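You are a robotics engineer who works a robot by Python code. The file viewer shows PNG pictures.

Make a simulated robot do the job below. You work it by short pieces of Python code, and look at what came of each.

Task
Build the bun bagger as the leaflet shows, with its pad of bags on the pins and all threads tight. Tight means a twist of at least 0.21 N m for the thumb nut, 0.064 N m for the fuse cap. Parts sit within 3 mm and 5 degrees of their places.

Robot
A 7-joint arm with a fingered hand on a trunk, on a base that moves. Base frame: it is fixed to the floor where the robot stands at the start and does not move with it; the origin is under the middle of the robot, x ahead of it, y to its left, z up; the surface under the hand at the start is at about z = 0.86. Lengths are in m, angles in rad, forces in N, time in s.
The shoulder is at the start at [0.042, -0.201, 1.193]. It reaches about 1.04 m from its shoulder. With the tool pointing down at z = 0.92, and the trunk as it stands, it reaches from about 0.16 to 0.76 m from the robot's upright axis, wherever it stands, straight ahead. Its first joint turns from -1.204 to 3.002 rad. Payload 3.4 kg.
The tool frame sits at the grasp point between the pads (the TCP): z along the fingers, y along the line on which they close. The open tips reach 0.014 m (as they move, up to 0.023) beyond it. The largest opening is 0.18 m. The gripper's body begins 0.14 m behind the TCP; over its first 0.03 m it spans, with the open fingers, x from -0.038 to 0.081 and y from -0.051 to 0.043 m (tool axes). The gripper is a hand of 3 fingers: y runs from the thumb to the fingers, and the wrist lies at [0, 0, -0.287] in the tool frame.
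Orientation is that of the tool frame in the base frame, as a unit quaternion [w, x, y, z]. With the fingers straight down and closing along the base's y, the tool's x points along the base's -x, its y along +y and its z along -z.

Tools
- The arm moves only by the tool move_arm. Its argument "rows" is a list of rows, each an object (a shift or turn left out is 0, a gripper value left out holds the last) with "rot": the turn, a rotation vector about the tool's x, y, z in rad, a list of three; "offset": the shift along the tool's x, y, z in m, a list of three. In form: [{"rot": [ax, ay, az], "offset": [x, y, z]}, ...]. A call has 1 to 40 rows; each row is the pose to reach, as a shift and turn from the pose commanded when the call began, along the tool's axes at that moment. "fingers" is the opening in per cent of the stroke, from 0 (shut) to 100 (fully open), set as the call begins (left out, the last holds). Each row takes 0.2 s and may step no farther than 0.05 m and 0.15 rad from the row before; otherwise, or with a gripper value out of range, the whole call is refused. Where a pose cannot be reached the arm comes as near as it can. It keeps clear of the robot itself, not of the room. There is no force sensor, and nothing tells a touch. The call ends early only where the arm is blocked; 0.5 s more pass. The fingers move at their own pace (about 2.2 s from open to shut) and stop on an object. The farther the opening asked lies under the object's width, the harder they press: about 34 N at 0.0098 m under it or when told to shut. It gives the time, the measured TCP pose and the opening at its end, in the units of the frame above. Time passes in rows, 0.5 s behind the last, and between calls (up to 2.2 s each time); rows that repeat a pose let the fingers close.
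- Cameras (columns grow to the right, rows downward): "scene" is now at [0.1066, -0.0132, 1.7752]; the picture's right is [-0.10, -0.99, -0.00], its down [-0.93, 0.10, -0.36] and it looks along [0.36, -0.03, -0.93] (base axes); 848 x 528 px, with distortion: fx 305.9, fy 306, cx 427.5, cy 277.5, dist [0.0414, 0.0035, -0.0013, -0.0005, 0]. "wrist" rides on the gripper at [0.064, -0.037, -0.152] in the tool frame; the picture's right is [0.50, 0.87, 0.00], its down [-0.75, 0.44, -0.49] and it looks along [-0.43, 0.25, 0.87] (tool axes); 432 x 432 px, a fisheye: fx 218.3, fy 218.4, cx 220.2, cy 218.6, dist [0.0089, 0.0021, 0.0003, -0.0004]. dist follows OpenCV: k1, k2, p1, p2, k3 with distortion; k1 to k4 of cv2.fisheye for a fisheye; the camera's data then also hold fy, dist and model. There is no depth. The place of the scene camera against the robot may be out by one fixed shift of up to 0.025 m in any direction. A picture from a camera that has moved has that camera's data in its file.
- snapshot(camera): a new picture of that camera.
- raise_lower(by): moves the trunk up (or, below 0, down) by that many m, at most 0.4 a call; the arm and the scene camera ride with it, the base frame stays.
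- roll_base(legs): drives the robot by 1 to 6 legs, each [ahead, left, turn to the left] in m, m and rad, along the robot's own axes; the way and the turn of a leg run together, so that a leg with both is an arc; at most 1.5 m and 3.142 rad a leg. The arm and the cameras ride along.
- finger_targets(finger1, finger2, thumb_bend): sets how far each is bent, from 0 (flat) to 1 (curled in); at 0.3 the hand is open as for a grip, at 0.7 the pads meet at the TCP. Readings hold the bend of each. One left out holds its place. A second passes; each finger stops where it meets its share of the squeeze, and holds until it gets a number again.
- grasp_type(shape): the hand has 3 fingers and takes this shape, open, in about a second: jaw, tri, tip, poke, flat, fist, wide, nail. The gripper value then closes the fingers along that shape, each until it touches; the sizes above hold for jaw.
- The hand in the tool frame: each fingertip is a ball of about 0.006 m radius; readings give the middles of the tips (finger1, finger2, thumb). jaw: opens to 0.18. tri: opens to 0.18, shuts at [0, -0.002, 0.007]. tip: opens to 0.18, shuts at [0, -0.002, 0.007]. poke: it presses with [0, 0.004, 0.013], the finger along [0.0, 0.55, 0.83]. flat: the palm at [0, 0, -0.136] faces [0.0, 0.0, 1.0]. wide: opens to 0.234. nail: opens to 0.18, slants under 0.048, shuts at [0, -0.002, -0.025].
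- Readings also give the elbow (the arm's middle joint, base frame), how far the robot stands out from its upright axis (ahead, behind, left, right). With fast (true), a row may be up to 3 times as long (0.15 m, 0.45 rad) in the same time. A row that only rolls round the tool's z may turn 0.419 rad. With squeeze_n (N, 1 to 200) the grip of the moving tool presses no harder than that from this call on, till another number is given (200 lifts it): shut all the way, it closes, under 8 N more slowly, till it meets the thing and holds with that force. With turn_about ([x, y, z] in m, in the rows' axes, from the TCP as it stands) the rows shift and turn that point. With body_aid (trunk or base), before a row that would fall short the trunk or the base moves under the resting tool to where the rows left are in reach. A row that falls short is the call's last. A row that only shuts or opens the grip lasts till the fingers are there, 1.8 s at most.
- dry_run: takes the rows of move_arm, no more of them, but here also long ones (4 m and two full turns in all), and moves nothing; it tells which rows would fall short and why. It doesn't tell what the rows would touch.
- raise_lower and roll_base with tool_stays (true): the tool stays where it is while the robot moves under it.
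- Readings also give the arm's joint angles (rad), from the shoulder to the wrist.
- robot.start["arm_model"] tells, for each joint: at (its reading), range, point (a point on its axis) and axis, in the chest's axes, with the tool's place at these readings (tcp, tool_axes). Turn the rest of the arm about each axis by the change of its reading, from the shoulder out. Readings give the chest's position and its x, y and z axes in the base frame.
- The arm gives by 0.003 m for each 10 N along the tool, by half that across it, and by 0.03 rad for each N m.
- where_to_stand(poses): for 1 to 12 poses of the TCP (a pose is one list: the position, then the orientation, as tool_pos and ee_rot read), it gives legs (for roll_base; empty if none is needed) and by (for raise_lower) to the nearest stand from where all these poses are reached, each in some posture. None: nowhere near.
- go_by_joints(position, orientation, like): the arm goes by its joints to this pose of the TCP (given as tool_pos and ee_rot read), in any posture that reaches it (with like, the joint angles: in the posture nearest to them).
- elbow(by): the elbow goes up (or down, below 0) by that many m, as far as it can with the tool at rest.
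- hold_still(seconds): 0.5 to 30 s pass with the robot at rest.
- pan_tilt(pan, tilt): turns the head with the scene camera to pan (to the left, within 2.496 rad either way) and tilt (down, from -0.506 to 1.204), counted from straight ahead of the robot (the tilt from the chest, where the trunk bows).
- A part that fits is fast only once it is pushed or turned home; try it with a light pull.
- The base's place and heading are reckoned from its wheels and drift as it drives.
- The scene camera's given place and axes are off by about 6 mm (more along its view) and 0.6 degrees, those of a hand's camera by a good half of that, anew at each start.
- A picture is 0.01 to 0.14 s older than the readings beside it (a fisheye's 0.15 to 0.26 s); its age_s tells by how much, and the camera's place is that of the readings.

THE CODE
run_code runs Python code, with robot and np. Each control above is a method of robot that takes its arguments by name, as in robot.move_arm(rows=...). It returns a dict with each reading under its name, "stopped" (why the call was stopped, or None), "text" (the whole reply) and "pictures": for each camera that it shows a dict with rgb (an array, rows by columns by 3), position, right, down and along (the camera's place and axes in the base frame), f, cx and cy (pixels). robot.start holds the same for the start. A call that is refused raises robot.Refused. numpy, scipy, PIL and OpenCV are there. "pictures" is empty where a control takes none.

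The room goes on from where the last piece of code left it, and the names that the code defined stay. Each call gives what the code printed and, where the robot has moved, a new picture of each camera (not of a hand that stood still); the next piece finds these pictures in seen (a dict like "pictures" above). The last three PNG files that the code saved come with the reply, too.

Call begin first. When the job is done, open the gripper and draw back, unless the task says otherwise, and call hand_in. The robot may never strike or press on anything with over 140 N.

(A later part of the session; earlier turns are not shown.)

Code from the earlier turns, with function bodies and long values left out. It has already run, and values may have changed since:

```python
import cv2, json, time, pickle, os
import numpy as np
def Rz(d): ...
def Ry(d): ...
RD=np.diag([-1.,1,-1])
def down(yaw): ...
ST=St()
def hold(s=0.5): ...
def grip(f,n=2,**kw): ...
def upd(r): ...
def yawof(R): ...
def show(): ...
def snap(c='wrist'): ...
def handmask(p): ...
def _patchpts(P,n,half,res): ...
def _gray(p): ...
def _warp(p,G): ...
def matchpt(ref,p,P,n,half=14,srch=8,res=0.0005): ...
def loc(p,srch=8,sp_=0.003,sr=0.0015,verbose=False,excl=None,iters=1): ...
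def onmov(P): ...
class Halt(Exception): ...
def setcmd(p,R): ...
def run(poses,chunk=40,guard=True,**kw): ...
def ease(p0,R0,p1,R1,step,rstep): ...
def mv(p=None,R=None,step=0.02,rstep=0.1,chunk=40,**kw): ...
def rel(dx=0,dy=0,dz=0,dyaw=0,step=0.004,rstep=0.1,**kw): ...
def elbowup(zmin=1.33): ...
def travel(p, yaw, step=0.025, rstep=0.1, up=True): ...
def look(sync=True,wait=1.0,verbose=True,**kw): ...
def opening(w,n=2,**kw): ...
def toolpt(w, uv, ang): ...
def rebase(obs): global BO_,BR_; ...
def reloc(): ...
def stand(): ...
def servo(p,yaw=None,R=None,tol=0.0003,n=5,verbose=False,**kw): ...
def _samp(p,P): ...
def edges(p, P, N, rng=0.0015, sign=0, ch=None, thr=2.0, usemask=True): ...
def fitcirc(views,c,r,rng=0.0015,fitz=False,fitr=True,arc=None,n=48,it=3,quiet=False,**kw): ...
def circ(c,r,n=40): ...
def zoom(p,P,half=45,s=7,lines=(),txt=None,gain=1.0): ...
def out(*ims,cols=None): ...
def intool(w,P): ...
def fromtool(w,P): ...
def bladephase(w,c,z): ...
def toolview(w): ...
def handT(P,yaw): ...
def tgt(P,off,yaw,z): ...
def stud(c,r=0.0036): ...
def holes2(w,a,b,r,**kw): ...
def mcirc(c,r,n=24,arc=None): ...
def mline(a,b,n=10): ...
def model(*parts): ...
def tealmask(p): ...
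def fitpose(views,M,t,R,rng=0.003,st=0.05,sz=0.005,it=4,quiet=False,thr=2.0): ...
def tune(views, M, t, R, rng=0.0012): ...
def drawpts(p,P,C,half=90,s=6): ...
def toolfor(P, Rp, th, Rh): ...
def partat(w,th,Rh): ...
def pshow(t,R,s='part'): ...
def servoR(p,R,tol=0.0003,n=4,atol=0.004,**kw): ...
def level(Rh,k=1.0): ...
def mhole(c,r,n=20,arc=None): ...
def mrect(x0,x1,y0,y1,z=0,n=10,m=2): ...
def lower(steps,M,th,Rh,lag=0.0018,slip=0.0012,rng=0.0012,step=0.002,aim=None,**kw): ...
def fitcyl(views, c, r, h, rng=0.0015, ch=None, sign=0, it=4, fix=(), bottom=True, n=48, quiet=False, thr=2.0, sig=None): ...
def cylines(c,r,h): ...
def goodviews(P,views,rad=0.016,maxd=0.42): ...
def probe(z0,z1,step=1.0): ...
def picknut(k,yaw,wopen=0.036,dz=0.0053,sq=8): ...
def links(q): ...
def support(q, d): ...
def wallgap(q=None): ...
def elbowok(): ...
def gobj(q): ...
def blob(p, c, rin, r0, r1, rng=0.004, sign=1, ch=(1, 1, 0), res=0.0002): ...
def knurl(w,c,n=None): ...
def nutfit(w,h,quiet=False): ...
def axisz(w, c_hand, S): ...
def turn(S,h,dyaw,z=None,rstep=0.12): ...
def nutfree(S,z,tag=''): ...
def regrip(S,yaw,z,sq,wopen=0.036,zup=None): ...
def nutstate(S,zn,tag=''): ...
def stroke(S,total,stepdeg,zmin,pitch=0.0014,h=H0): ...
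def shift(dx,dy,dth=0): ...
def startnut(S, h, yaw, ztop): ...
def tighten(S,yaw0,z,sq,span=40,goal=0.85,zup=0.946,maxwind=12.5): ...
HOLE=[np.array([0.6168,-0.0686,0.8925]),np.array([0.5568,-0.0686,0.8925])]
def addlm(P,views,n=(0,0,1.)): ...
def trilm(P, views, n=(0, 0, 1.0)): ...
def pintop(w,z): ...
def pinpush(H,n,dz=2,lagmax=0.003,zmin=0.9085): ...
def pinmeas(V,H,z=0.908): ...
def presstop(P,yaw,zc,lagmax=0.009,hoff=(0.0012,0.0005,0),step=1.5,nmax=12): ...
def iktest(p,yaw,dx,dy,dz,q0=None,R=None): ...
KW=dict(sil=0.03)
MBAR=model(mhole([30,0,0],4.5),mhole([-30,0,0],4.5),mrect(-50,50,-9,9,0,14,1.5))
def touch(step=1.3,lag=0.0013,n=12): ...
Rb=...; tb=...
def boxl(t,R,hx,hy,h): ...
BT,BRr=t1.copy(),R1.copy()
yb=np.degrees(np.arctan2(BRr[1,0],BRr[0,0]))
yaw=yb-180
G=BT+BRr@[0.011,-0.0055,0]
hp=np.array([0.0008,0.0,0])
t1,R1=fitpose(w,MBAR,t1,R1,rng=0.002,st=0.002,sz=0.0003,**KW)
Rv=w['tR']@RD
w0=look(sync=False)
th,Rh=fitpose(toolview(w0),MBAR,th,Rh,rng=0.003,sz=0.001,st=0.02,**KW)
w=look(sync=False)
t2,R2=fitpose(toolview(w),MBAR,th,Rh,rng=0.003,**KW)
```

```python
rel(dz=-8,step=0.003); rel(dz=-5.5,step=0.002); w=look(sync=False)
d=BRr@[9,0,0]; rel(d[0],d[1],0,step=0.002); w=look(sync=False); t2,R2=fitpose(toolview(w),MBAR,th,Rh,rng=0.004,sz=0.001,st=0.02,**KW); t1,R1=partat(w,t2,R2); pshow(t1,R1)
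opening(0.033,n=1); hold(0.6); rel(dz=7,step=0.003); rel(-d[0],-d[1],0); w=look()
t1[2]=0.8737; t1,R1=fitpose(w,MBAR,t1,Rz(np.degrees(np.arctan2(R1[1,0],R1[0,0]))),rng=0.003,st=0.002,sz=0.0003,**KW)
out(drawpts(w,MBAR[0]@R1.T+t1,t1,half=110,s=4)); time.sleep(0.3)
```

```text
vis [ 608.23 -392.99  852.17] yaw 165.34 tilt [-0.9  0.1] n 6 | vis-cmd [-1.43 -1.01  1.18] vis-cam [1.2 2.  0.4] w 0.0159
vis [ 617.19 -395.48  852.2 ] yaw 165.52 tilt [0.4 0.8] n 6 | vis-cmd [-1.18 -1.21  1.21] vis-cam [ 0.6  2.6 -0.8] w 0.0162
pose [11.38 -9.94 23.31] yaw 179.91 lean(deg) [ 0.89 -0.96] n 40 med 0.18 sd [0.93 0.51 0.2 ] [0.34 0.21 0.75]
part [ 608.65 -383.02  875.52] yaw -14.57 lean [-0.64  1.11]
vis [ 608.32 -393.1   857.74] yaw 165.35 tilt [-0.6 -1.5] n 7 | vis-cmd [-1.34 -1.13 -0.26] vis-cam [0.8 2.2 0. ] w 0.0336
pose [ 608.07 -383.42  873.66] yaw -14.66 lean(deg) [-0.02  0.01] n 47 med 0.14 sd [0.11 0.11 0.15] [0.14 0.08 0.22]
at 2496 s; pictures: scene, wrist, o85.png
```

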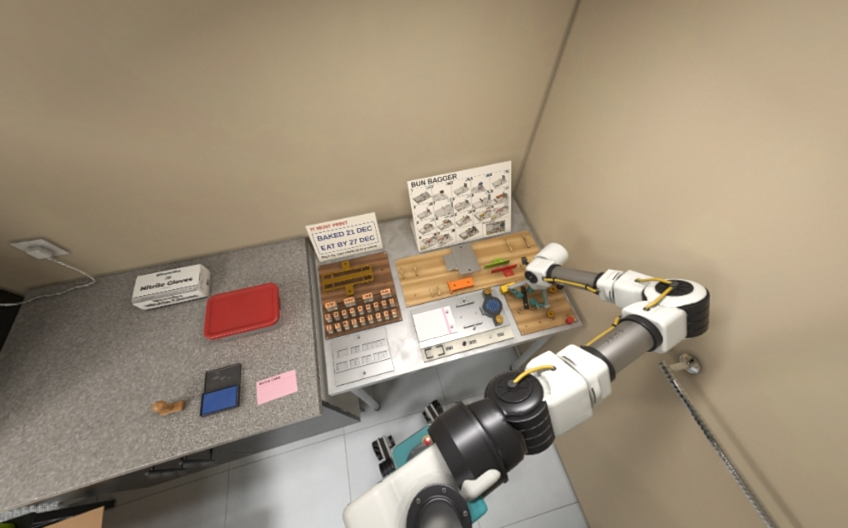

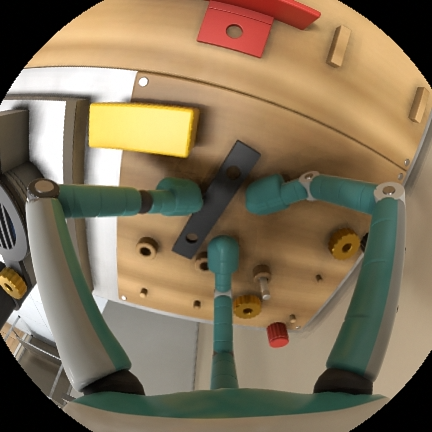

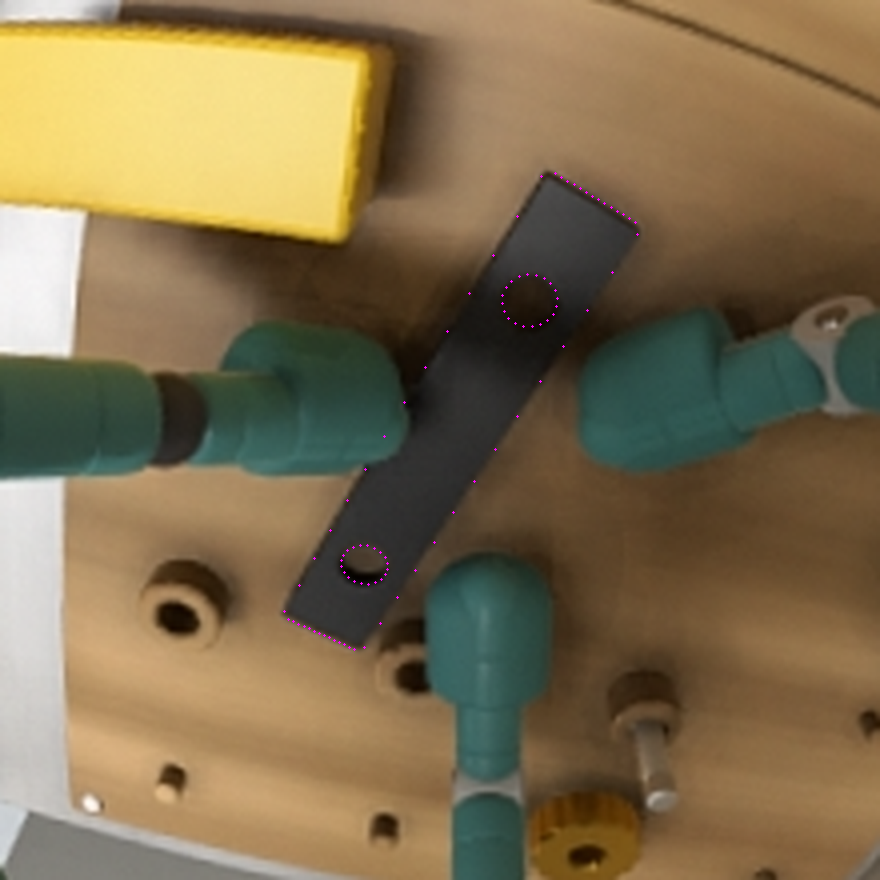

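```python
yb=np.degrees(np.arctan2(R1[1,0],R1[0,0])); yaw=yb-180; want=np.array([0.0012,-0.0062,0])
for it in range(3):
    Rv=w['tR']@RD; th=Rv.T@(t1-w['tp']); e=th-want; e[2]=0; print(th*1000)
    if np.linalg.norm(e)<0.0007: break
    rel(*(Rv@e*1000)); w=look(sync=False,verbose=False); t1,R1=fitpose(w,MBAR,t1,R1,rng=0.002,st=0.002,sz=0.0003,quiet=True,**KW)
rel(dz=-4,step=0.002); w,L=touch(n=6,lag=0.001)
t1,R1=fitpose(w,MBAR,t1,R1,rng=0.002,st=0.002,sz=0.0003,**KW)
Rv=w['tR']@RD; th=Rv.T@(t1-w['tp']); Rh=Rv.T@R1; pshow(th,Rh,'before')
grip(0,n=1,squeeze_n=5); hold(1.5); print(ST.w,ST.tips*1000)
w0=look(sync=False); th,Rh=fitpose(toolview(w0),MBAR,th,Rh,rng=0.003,sz=0.001,st=0.02,**KW)
rel(dz=16,step=0.008); w=look(sync=False); print(ST.w); t2,R2=fitpose(toolview(w),MBAR,th,Rh,rng=0.003,**KW); pshow(*partat(w,t2,R2))
out(*[drawpts(toolview(v),MBAR[0]@Rh.T+th,th,half=100,s=4) for v in (w0,w)]); time.sleep(0.3)
```

```text
[ 2.6923 -9.2764 15.9359]
[ 1.4179 -6.6715 15.2374]
(z,lag,tipz,n) [(854.0, 1.6, -25.2, 5)]
pose [ 607.91 -383.4   874.15] yaw -14.71 lean(deg) [ 0.04 -0.  ] n 44 med 0.18 sd [0.11 0.11 0.17] [0.16 0.09 0.22]
before [ 1.4  -6.43 20.13] yaw 179.98 lean [0.1  0.02]
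0.0153 [[  7.2   8.5 -24.1]
 [ -9.1   4.7 -27.8]
 [  0.1 -16.7 -24.8]]
vis [ 607.71 -389.88  854.07] yaw 165.34 tilt [-2.2  0.6] n 4 | vis-cmd [ 0.05 -0.13  1.64] vis-cam [0.7 0.8 1.6] w 0.0153
pose [ 1.42 -6.79 20.86] yaw -179.38 lean(deg) [ 0.25 -0.65] n 39 med 0.18 sd [0.97 0.52 0.21] [0.25 0.19 0.68]
vis [ 608.25 -389.64  868.76] yaw 165.39 tilt [-1.5 -2.2] n 7 | vis-cmd [0.6  0.1  0.33] vis-cam [1.  1.9 1.5] w 0.0148
0.0148
pose [ 1.41 -7.31 21.54] yaw -179.47 lean(deg) [ 3.82 -2.62] n 41 med 0.12 sd [1.29 0.74 0.23] [0.38 0.28 1.09]
part [ 608.77 -382.17  890.28] yaw -14.08 lean [-2.95  3.62]
at 2505 s; pictures: scene, wrist, o86.png
```

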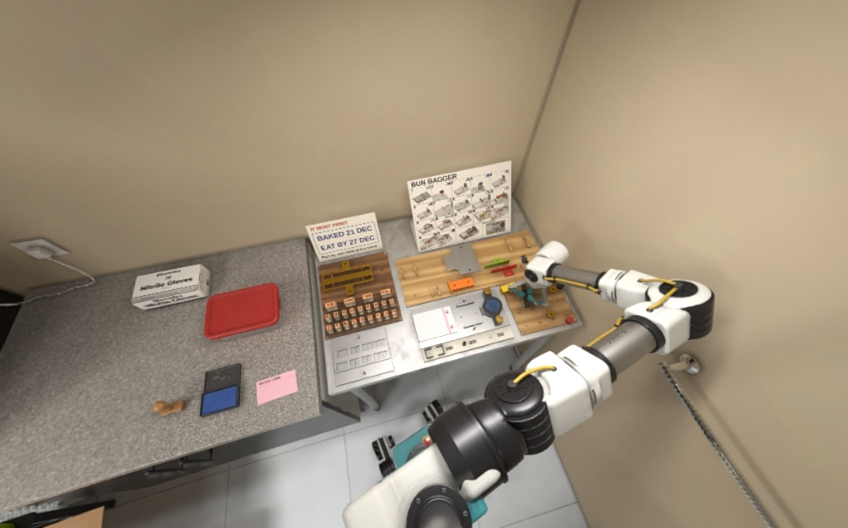

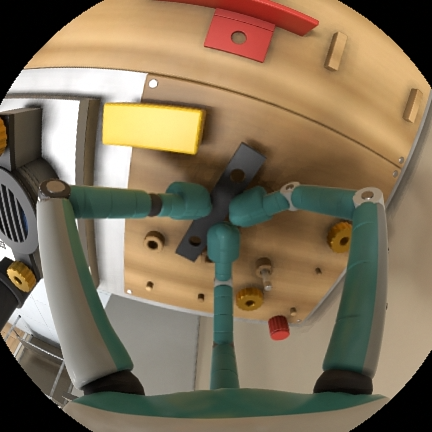

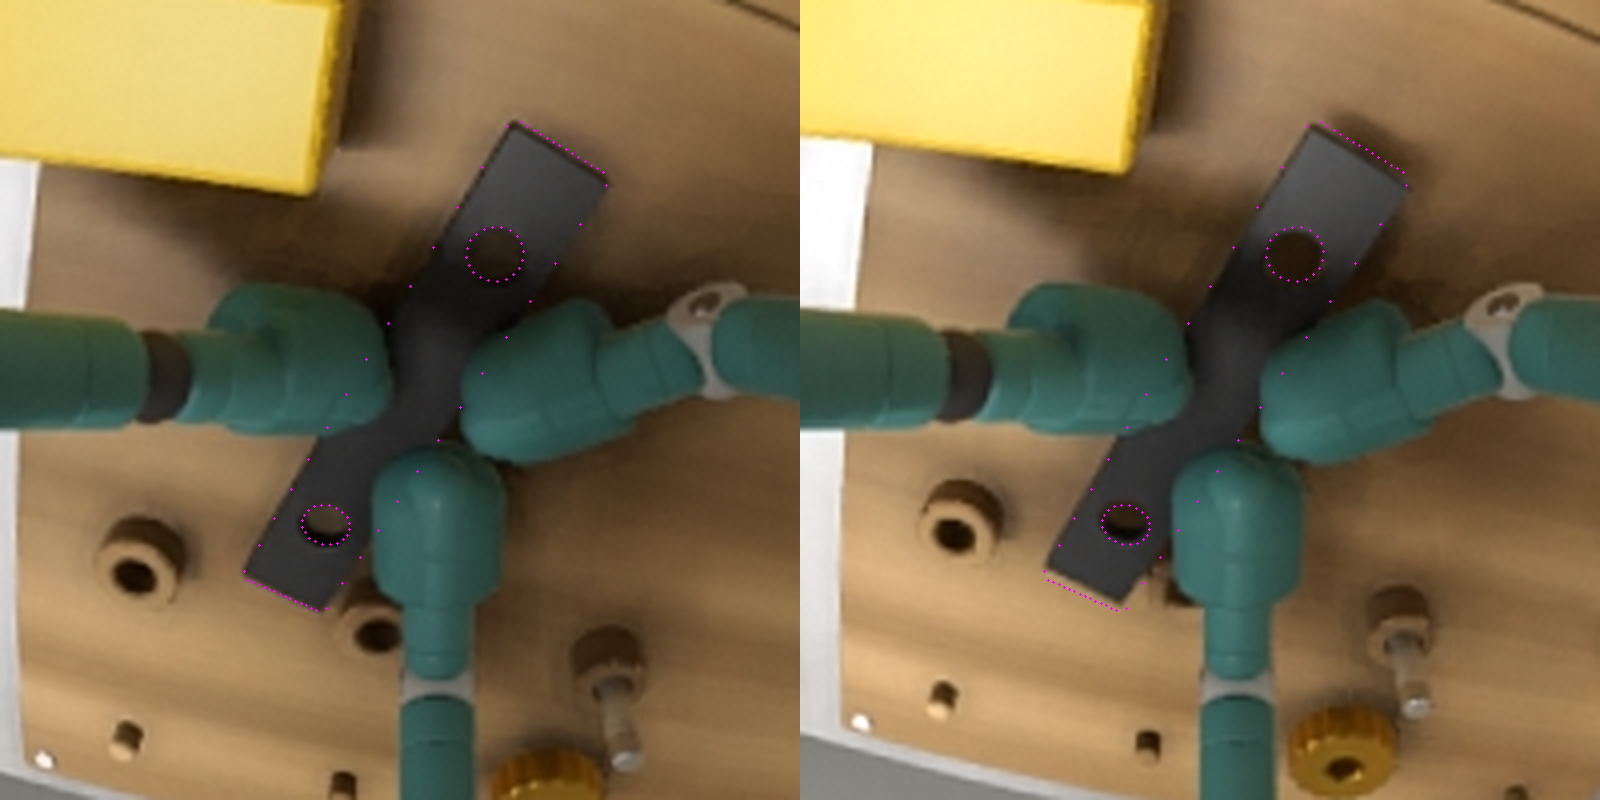

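```python
KB=dict(sil=0.03,sz=0.002,st=0.05)
hold(4); w=look(sync=False); t3,R3=fitpose(toolview(w),MBAR,t2,R2,rng=0.002,**KB)
for k in range(2): rel(dz=8,step=0.008); rel(dz=-8,step=0.008)
rel(dy=-15,step=0.015); rel(dy=15,step=0.015)
w=look(sync=False); t3,R3=fitpose(toolview(w),MBAR,t3,R3,rng=0.002,**KB); print(ST.w,ST.tips*1000)
out(drawpts(toolview(w),MBAR[0]@R3.T+t3,t3,half=70,s=7)); time.sleep(0.3)
```

```text
vis [ 608.26 -389.62  868.59] yaw 165.39 tilt [-1.6 -2.2] n 7 | vis-cmd [0.6  0.13 0.16] vis-cam [1.  1.9 1.3] w 0.0148
pose [ 1.41 -7.29 21.53] yaw -179.50 lean(deg) [ 3.83 -2.89] n 42 med 0.14 sd [1.29 0.68 0.24] [0.35 0.26 0.99]
vis [ 607.74 -390.56  867.74] yaw 165.36 tilt [-0.6 -0.5] n 8 | vis-cmd [ 0.09 -0.82 -0.69] vis-cam [0.3 1.9 1.1] w 0.0148
pose [ 1.46 -7.29 21.48] yaw -179.52 lean(deg) [ 4.08 -3.37] n 40 med 0.13 sd [1.32 0.64 0.24] [0.34 0.25 0.96]
0.0148 [[  5.7   7.2 -25.3]
 [ -9.1   4.7 -27.8]
 [ -1.  -17.1 -25.3]]
at 2515 s; pictures: scene, wrist, o87.png
```

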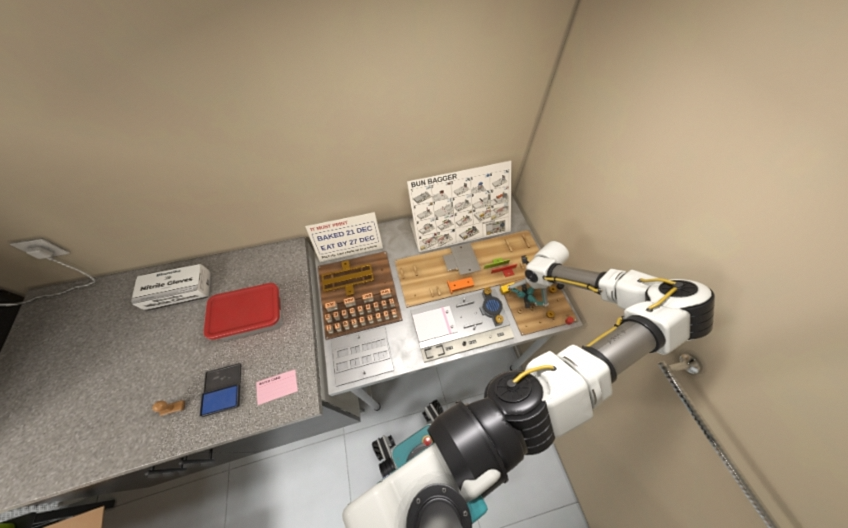

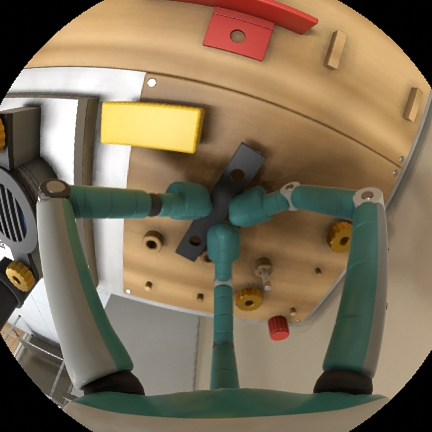

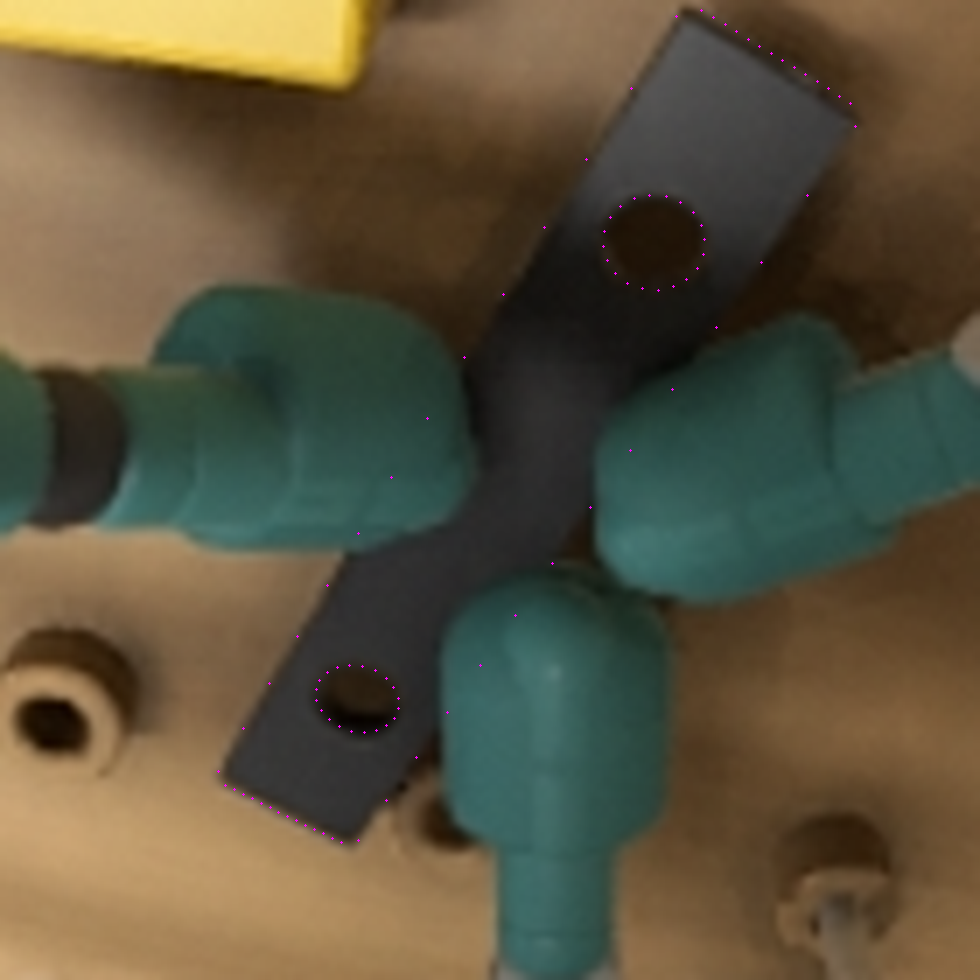

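```python
travel([0.608,-0.39,0.905],ST.yaw,step=0.008); travel([0.60,-0.37,0.94],-100,step=0.008,rstep=0.07); travel([0.59,-0.35,0.945],0,step=0.008,rstep=0.07)
w=look(); t3,R3=fitpose(toolview(w),MBAR,t3,R3,rng=0.002,**KB)
travel([0.587,-0.10,0.945],0,step=0.01); travel([0.587,-0.055,0.935],0,step=0.008)
w=look(); t3,R3=fitpose(toolview(w),MBAR,t3,R3,rng=0.002,**KB); show()
BARP=np.array([0.5867,-0.0687,0.9063]); RB=Rz(180.05)
p,R=toolfor(BARP+[0,0.018,0.016],RB,t3,R3); mv(p,R,step=0.005,rstep=0.03); w=servoR(p,R,tol=0.0006,n=2,atol=0.008); t3,R3=fitpose(toolview(w),MBAR,t3,R3,rng=0.002,**KB); pshow(*partat(w,t3,R3))
t,R=partat(w,t3,R3)
out(zoom(w,BARP,half=90,s=5,lines=boxl(t,R,0.05,0.009,0.005)+[circ(Hh+[0,0,0.0155],0.004) for Hh in HOLE])); time.sleep(0.3)
```

```text
vis [ 588.85 -350.32  946.36] yaw 0.06 tilt [-5.4  8.2] n 15 | vis-cmd [-1.15 -0.32  1.36] vis-cam [0.1 1.7 0.7] w 0.0152
pose [ 2.13 -7.32 20.5 ] yaw -179.27 lean(deg) [ 7.36 -1.85] n 32 med 0.15 sd [1.92 0.77 0.4 ] [0.43 0.32 1.22]
vis [588.12 -54.07 932.86] yaw 0.18 tilt [ 6.9 -3.6] n 23 | vis-cmd [ 1.12  0.93 -2.14] vis-cam [-0.5  1.1  1.2] w 0.0153
pose [ 4.79 -7.9  20.28] yaw -178.69 lean(deg) [ 8.69 -2.79] n 23 med 0.16 sd [1.65 0.85 0.38] [1.06 0.53 1.81]
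p [588.4 -57.9 932. ] yaw 0.0 z [ 0.008 -0.005 -1.   ] w 0.0153 q [ 1.3   1.31 -1.79  2.38  1.15 -1.3  -0.16] elb [ 0.434 -0.371  1.33 ] trunk [-0.477, 0.065] t 2544.6
servo 2 err [ 0.4  -1.   -0.06] ang [-6.  -6.2  5.9] n 10
pose [ 5.13 -6.29 20.13] yaw 179.79 lean(deg) [11.89 -1.47] n 29 med 0.16 sd [1.36 0.69 0.41] [0.54 0.39 1.4 ]
part [586.79 -48.24 922.15] yaw 178.07 lean [3.64 0.88]
at 2550 s; pictures: scene, wrist, o88.png
```

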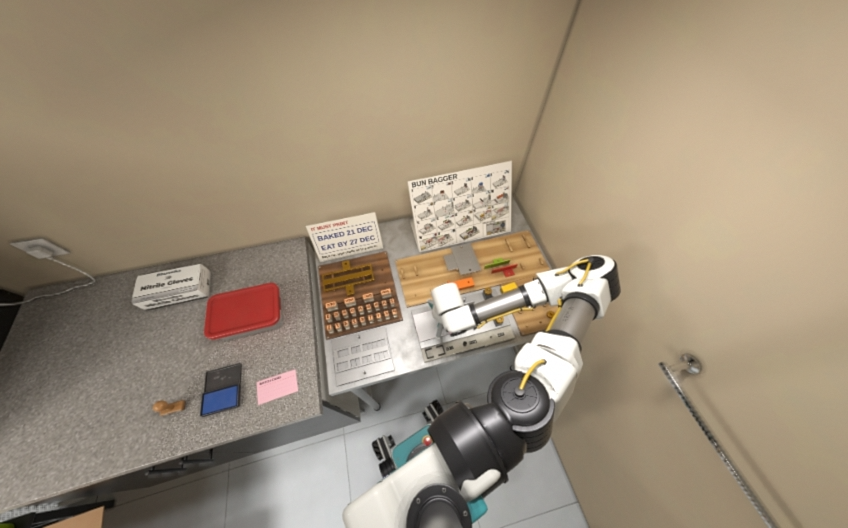

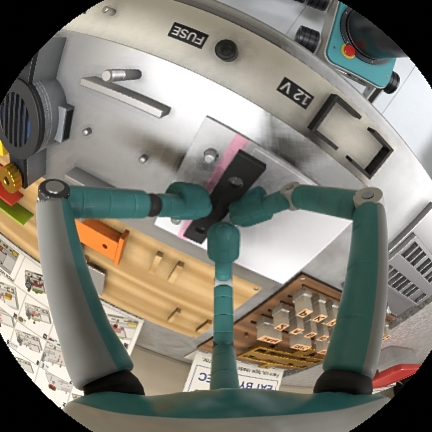

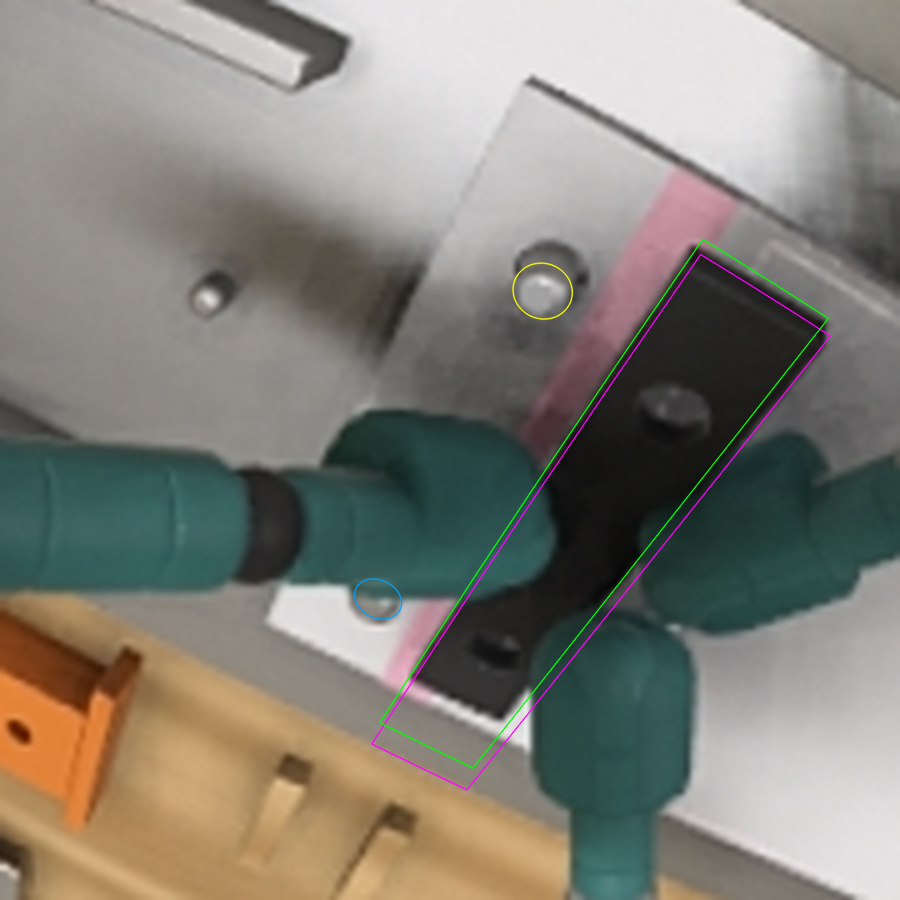

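```python
def score(v,M,t,R):
    P=M[0]@R.T+t; N=M[1]@R.T; d,s=edges(tealmask(v),P,N,0.001); return float((np.minimum(s,15)*(np.abs(d)<0.0006)).sum())
def multifit(v,M,starts,**kw):
    res=[]
    for t,R in starts:
        try: a,b=fitpose(v,M,t,R,quiet=True,**kw); res.append((score(v,M,a,b),a,b))
        except Exception as e: pass
    res.sort(key=lambda x:-x[0]); print([round(r[0]) for r in res]); return res[0][1],res[0][2]
tv_=toolview(w); t3,R3=multifit(tv_,MBAR,[(np.array([x,-0.007,0.021]),Ry(a)@Rz(180)) for a in (12,18,24,30,36) for x in (0.001,0.004)],rng=0.003,**KB); pshow(t3,R3); t,R=partat(w,t3,R3); pshow(t,R)
print('ends',[(t+R@[x,0,-0.005])*1000 for x in (-0.05,0.05)]); show()
out(zoom(w,BARP,half=90,s=5,lines=boxl(t,R,0.05,0.009,0.005)+[circ([0,0,0],0.0048)@R.T+t+R@[x,0,0] for x in (-0.03,0.03)])); time.sleep(0.3)
```

```text
[691, 380, 351, 337, 287, 216, 189, 122, 110, 107]
part [ 1.12 -6.92 19.31] yaw -177.43 lean [23.87  0.54]
part [582.92 -48.82 920.78] yaw -179.85 lean [16.11  2.46]
ends [array([629.4957, -48.9153, 901.9084]), array([533.5409, -49.1623, 930.0617])]
p [585.4 -45.6 900.7] yaw -1.6 z [ 0.146 -0.047 -0.988] w 0.0155 q [ 1.18  1.26 -1.86  2.42  0.82 -1.3   0.05] elb [ 0.439 -0.36   1.308] trunk [-0.477, 0.065] t 2549.7
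at 2550 s; pictures: o89.png
```

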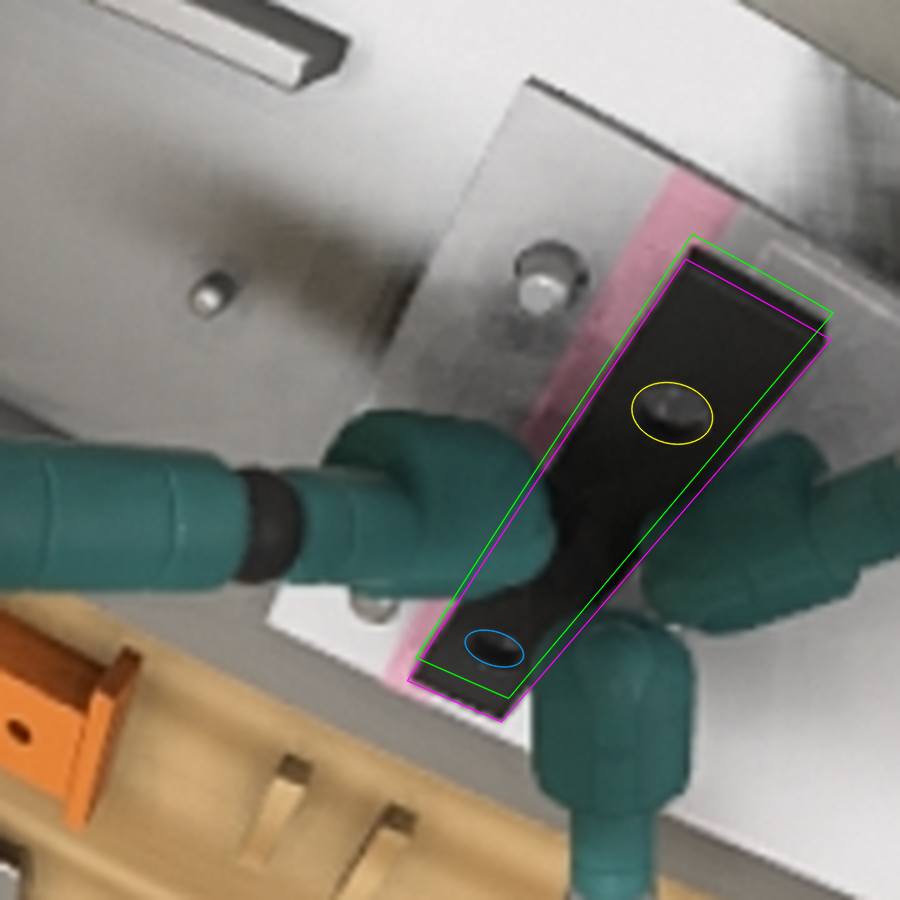

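```python
p=np.array([0.5845,-0.047,0.9095])-[0.0012,-0.007,0.0195]
mv(p,down(0),step=0.002,rstep=0.03); ST.yaw=0; w=look(sync=False)
w,L=touch(n=5,step=1.3,lag=0.001)
t4,R4=multifit(w,MBAR,[(np.array([x,y,0.9064]),Rz(180)) for x in (0.583,0.586) for y in (-0.049,-0.046)],rng=0.003,**KB); pshow(t4,R4)
opening(0.034,n=1); hold(0.7); rel(dz=4,step=0.002); w=look()
t4,R4=fitpose(w,MBAR,t4,R4,rng=0.003,**KB)
out(zoom(w,BARP,half=90,s=5,lines=boxl(t4,R4,0.05,0.009,0.005))); time.sleep(0.3)
```

```text
vis [583.67 -40.56 889.32] yaw 0.14 tilt [ 6.1 -7.4] n 12 | vis-cmd [ 0.37 -0.56 -0.68] vis-cam [0.4 0.3 0.9] w 0.0001
(z,lag,tipz,n) [(888.3, -0.4, -24.8, 9), (887.2, -0.2, -24.8, 9), (887.1, 1.0, -24.8, 8), (887.1, 2.3, -24.6, 8)]
[1022, 1022, 638, 473]
part [586.   -44.88 905.81] yaw 179.60 lean [-0.09  0.18]
vis [584.53 -40.55 888.21] yaw 0.10 tilt [ 5.2 -5.7] n 10 | vis-cmd [ 1.23 -0.55 -0.59] vis-cam [0.9 0.9 1.6] w 0.034
pose [585.99 -44.7  905.11] yaw 179.60 lean(deg) [-0.32  0.35] n 43 med 0.11 sd [1.27 0.69 0.22] [0.3  0.24 0.89]
at 2561 s; pictures: scene, wrist, o90.png
```

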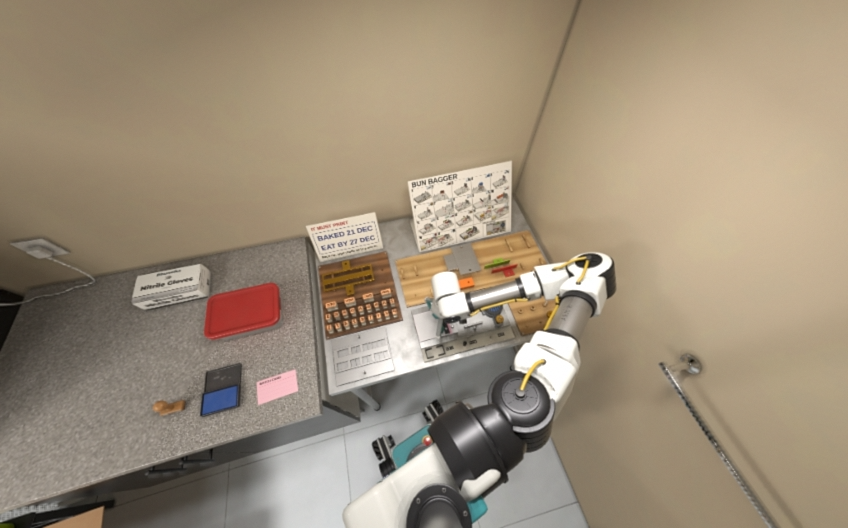

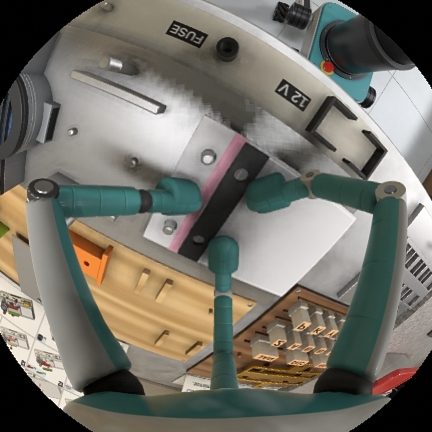

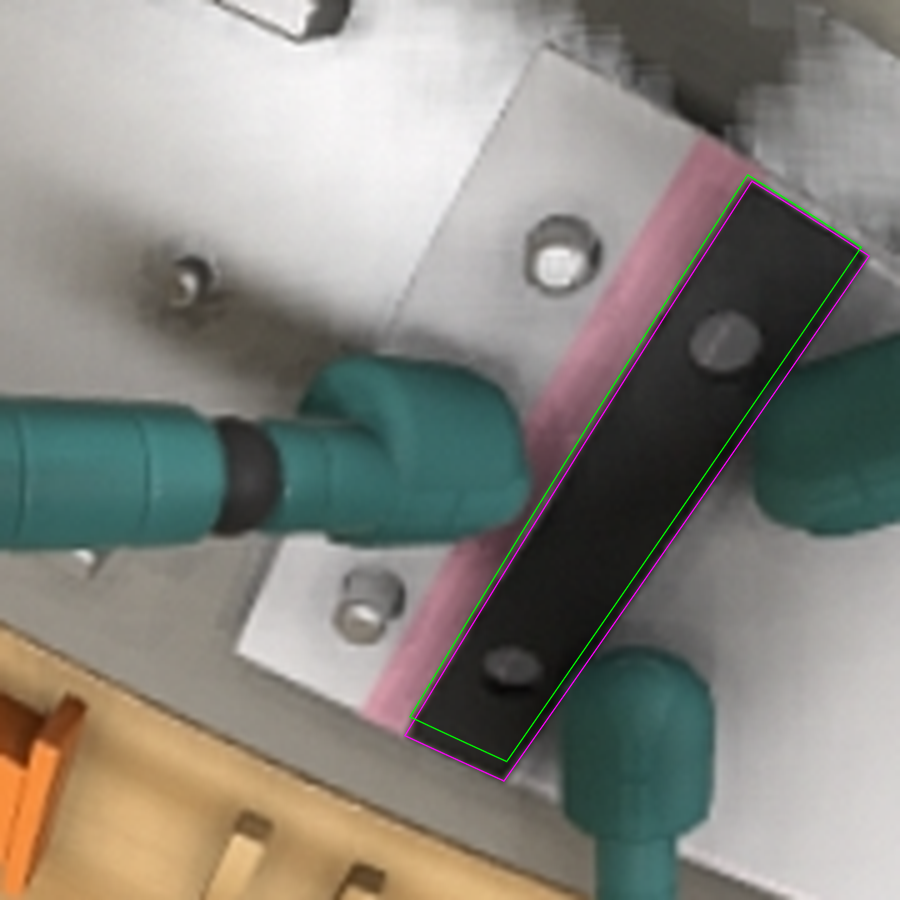

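```python
t1=t4.copy(); t1[2]=0.9062; R1=Rz(179.6); want=np.array([0.0004,-0.0062,0]); KF=dict(st=0.002,sz=0.0005,sil=0.03)
for it in range(4):
    t1,R1=fitpose(w,MBAR,t1,R1,rng=0.002,quiet=True,**KF)
    Rv=w['tR']@RD; th=Rv.T@(t1-w['tp']); e=th-want; e[2]=0; print(th*1000)
    if np.linalg.norm(e)<0.0006: break
    rel(*(Rv@e*1000)); w=look(sync=False,verbose=False)
rel(dz=-3,step=0.002); w,L=touch(n=7,lag=0.0016,step=1.1)
t1,R1=fitpose(w,MBAR,t1,R1,rng=0.002,**KF)
Rv=w['tR']@RD; th=Rv.T@(t1-w['tp']); Rh=Rv.T@R1; pshow(th,Rh,'before'); print(ST.tips*1000)
```

```text
[ 1.3234 -4.4017 17.4699]
[ 0.3776 -6.7464 17.5216]
(z,lag,tipz,n) [(884.8, 0.7, -24.6, 11), (883.2, 0.2, -24.6, 10), (882.8, 0.8, -25.0, 11), (882.1, 1.3, -25.0, 9), (882.0, 2.3, -25.0, 11)]
pose [585.84 -45.04 905.94] yaw 179.64 lean(deg) [-0.  0.] n 43 med 0.15 sd [0.11 0.11 0.14] [0.16 0.1  0.26]
before [ 0.27 -6.58 23.88] yaw 179.64 lean [ 0.38 -0.47]
[[ 20.1  11.9 -24.6]
 [-20.1  11.2 -24.9]
 [  0.1 -23.1 -25.6]]
at 2569 s; pictures: scene, wrist
```

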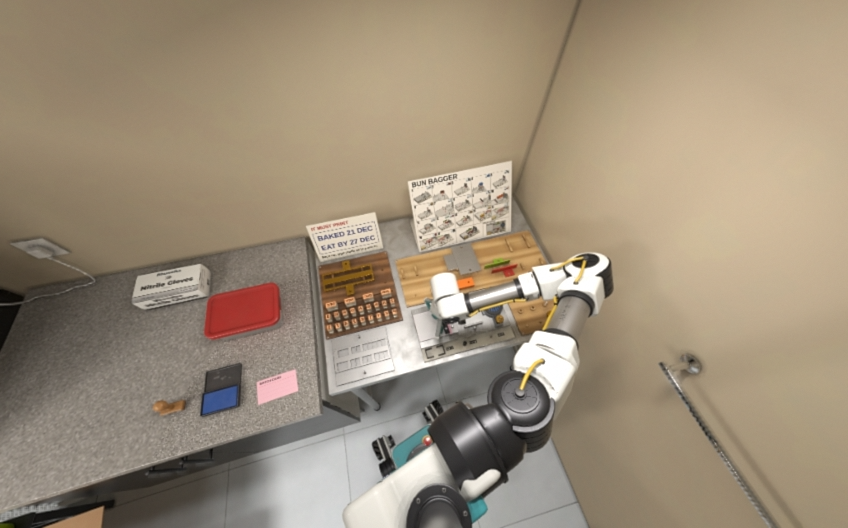

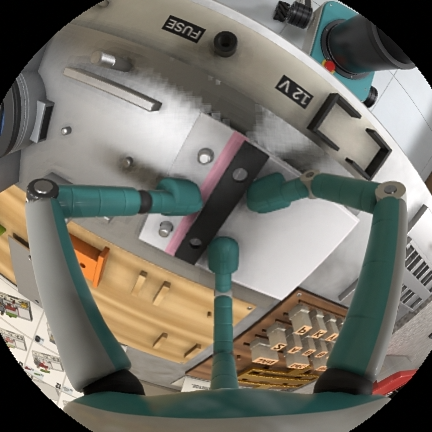

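```python
rel(dz=1.4); opening(0.0175,n=1,squeeze_n=8); hold(1.5); print(ST.w,ST.tips*1000)
w0=look(sync=False); th,Rh=fitpose(toolview(w0),MBAR,th,Rh,rng=0.003,sz=0.001,st=0.02,**KW)
rel(dz=6,step=0.003); w=look(sync=False); print(ST.w); t2,R2=fitpose(toolview(w),MBAR,th,Rh,rng=0.003,**KB); pshow(*partat(w,t2,R2))
rel(dz=6,step=0.003); w=look(sync=False); print(ST.w); t2,R2=fitpose(toolview(w),MBAR,t2,R2,rng=0.003,**KB); pshow(*partat(w,t2,R2))
out(*[drawpts(toolview(v),MBAR[0]@Rh.T+th,th,half=90,s=4) for v in (w0,w)]); time.sleep(0.3)
```

```text
0.0189 [[  9.5   8.1 -27.2]
 [ -8.9   7.8 -26.8]
 [  0.2 -16.8 -26.5]]
vis [584.89 -37.88 883.61] yaw 0.11 tilt [ 5.5 -7.3] n 11 | vis-cmd [-0.56  0.87  2.5 ] vis-cam [-0.3 -0.1  0.5] w 0.019
pose [ 0.86 -6.21 22.5 ] yaw 179.39 lean(deg) [ 0.65 -0.42] n 40 med 0.13 sd [0.89 0.49 0.19] [0.23 0.18 0.64]
vis [584.04 -39.22 887.81] yaw 0.09 tilt [ 4.4 -5.9] n 8 | vis-cmd [-1.41 -0.47  0.7 ] vis-cam [ 1.3  1.5 -0.4] w 0.0181
0.0181
pose [ 1.03 -6.69 20.97] yaw 179.95 lean(deg) [-0.1  -3.01] n 43 med 0.13 sd [1.4 0.7 0.2] [0.3  0.24 0.9 ]
part [584.98 -45.78 908.82] yaw -179.96 lean [-0.35 -2.68]
vis [584.9  -38.16 893.81] yaw 0.08 tilt [ 6.6 -7.9] n 13 | vis-cmd [-0.55  0.59  0.71] vis-cam [-0.1  1.6  0.2] w 0.0183
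0.0183
pose [ 1.2  -5.88 19.13] yaw 179.77 lean(deg) [-0.53 -1.83] n 42 med 0.09 sd [1.32 0.65 0.22] [0.3  0.23 0.84]
part [585.99 -43.88 912.99] yaw 179.86 lean [-0.9  -1.38]
at 2577 s; pictures: scene, wrist, o91.png
```

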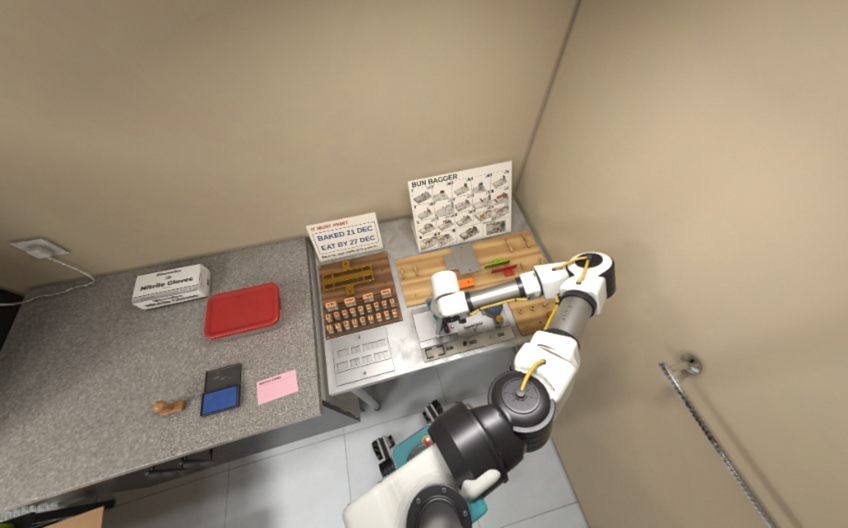

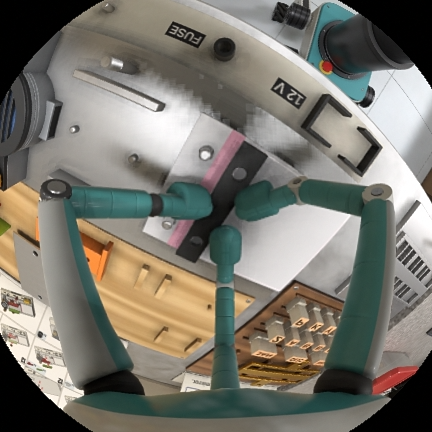

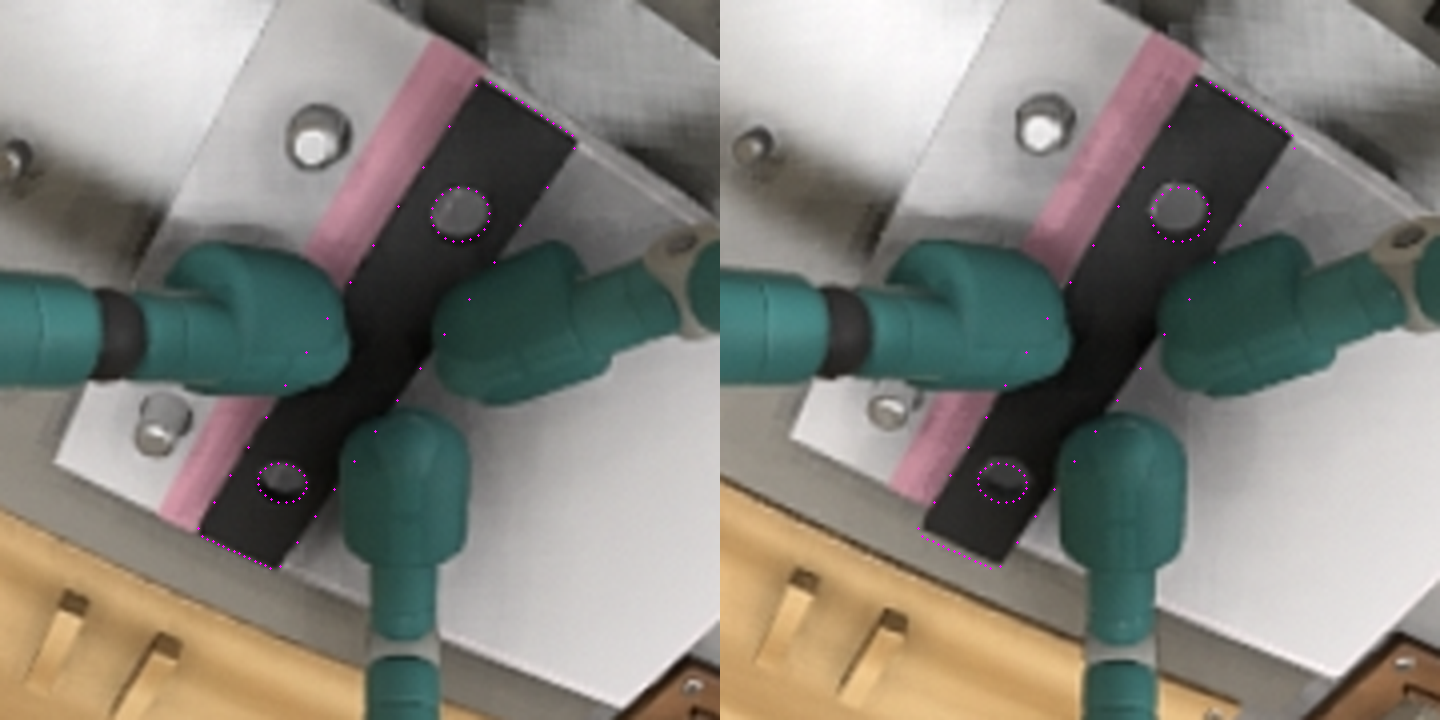

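```python
rel(dz=4,step=0.002); w=look(); t2,R2=fitpose(toolview(w),MBAR,t2,R2,rng=0.002,**KB)
Rh=Rz(np.degrees(np.arctan2(R2[1,0],R2[0,0])))
p,R=toolfor(BARP+[0,0,0.0115],RB,t2,Rh); mv(p,ST.cR_,step=0.003); w=look(); t2,R2=fitpose(toolview(w),MBAR,t2,R2,rng=0.002,**KB)
p,R=toolfor(BARP+[0,0,0.0095],RB,t2,Rh); w=servoR(p,R,tol=0.0004,n=3,atol=0.006); t2,R2=fitpose(toolview(w),MBAR,t2,R2,rng=0.002,**KB); t,R=partat(w,t2,R2); pshow(t,R)
out(zoom(w,BARP,half=70,s=6,gain=1.6),zoom(w,BARP,half=70,s=6,gain=1.6,lines=[circ([0,0,0],0.0048)@R.T+t+R@[x,0,0] for x in (-0.03,0.03)]+[circ(Hh+[0,0,0.0155],0.003) for Hh in HOLE])); time.sleep(0.3)
```

```text
vis [585.06 -37.81 898.37] yaw 0.11 tilt [ 5.5 -5.8] n 14 | vis-cmd [-0.39  0.94  1.26] vis-cam [1.  0.3 1.2] w 0.0183
pose [ 1.29 -5.87 18.92] yaw 179.76 lean(deg) [-0.65 -2.04] n 42 med 0.12 sd [1.34 0.68 0.22] [0.3  0.24 0.87]
vis [585.63 -63.11 898.35] yaw 0.05 tilt [ 4.  -4.7] n 9 | vis-cmd [ 0.24 -0.27 -0.53] vis-cam [0.7 1.8 0.9] w 0.0183
pose [ 1.46 -5.74 18.48] yaw 179.63 lean(deg) [-0.89 -2.12] n 41 med 0.13 sd [1.4  0.74 0.26] [0.33 0.26 0.93]
servo 1 err [0.25 0.24 0.09] ang [6.4 6.6 4. ] n 10
pose [ 1.8  -5.41 17.54] yaw 179.43 lean(deg) [-1.54 -1.91] n 41 med 0.12 sd [1.39 0.74 0.26] [0.33 0.26 0.92]
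part [586.65 -68.5  914.81] yaw 179.50 lean [-1.91 -1.54]
at 2584 s; pictures: scene, wrist, o92.png
```

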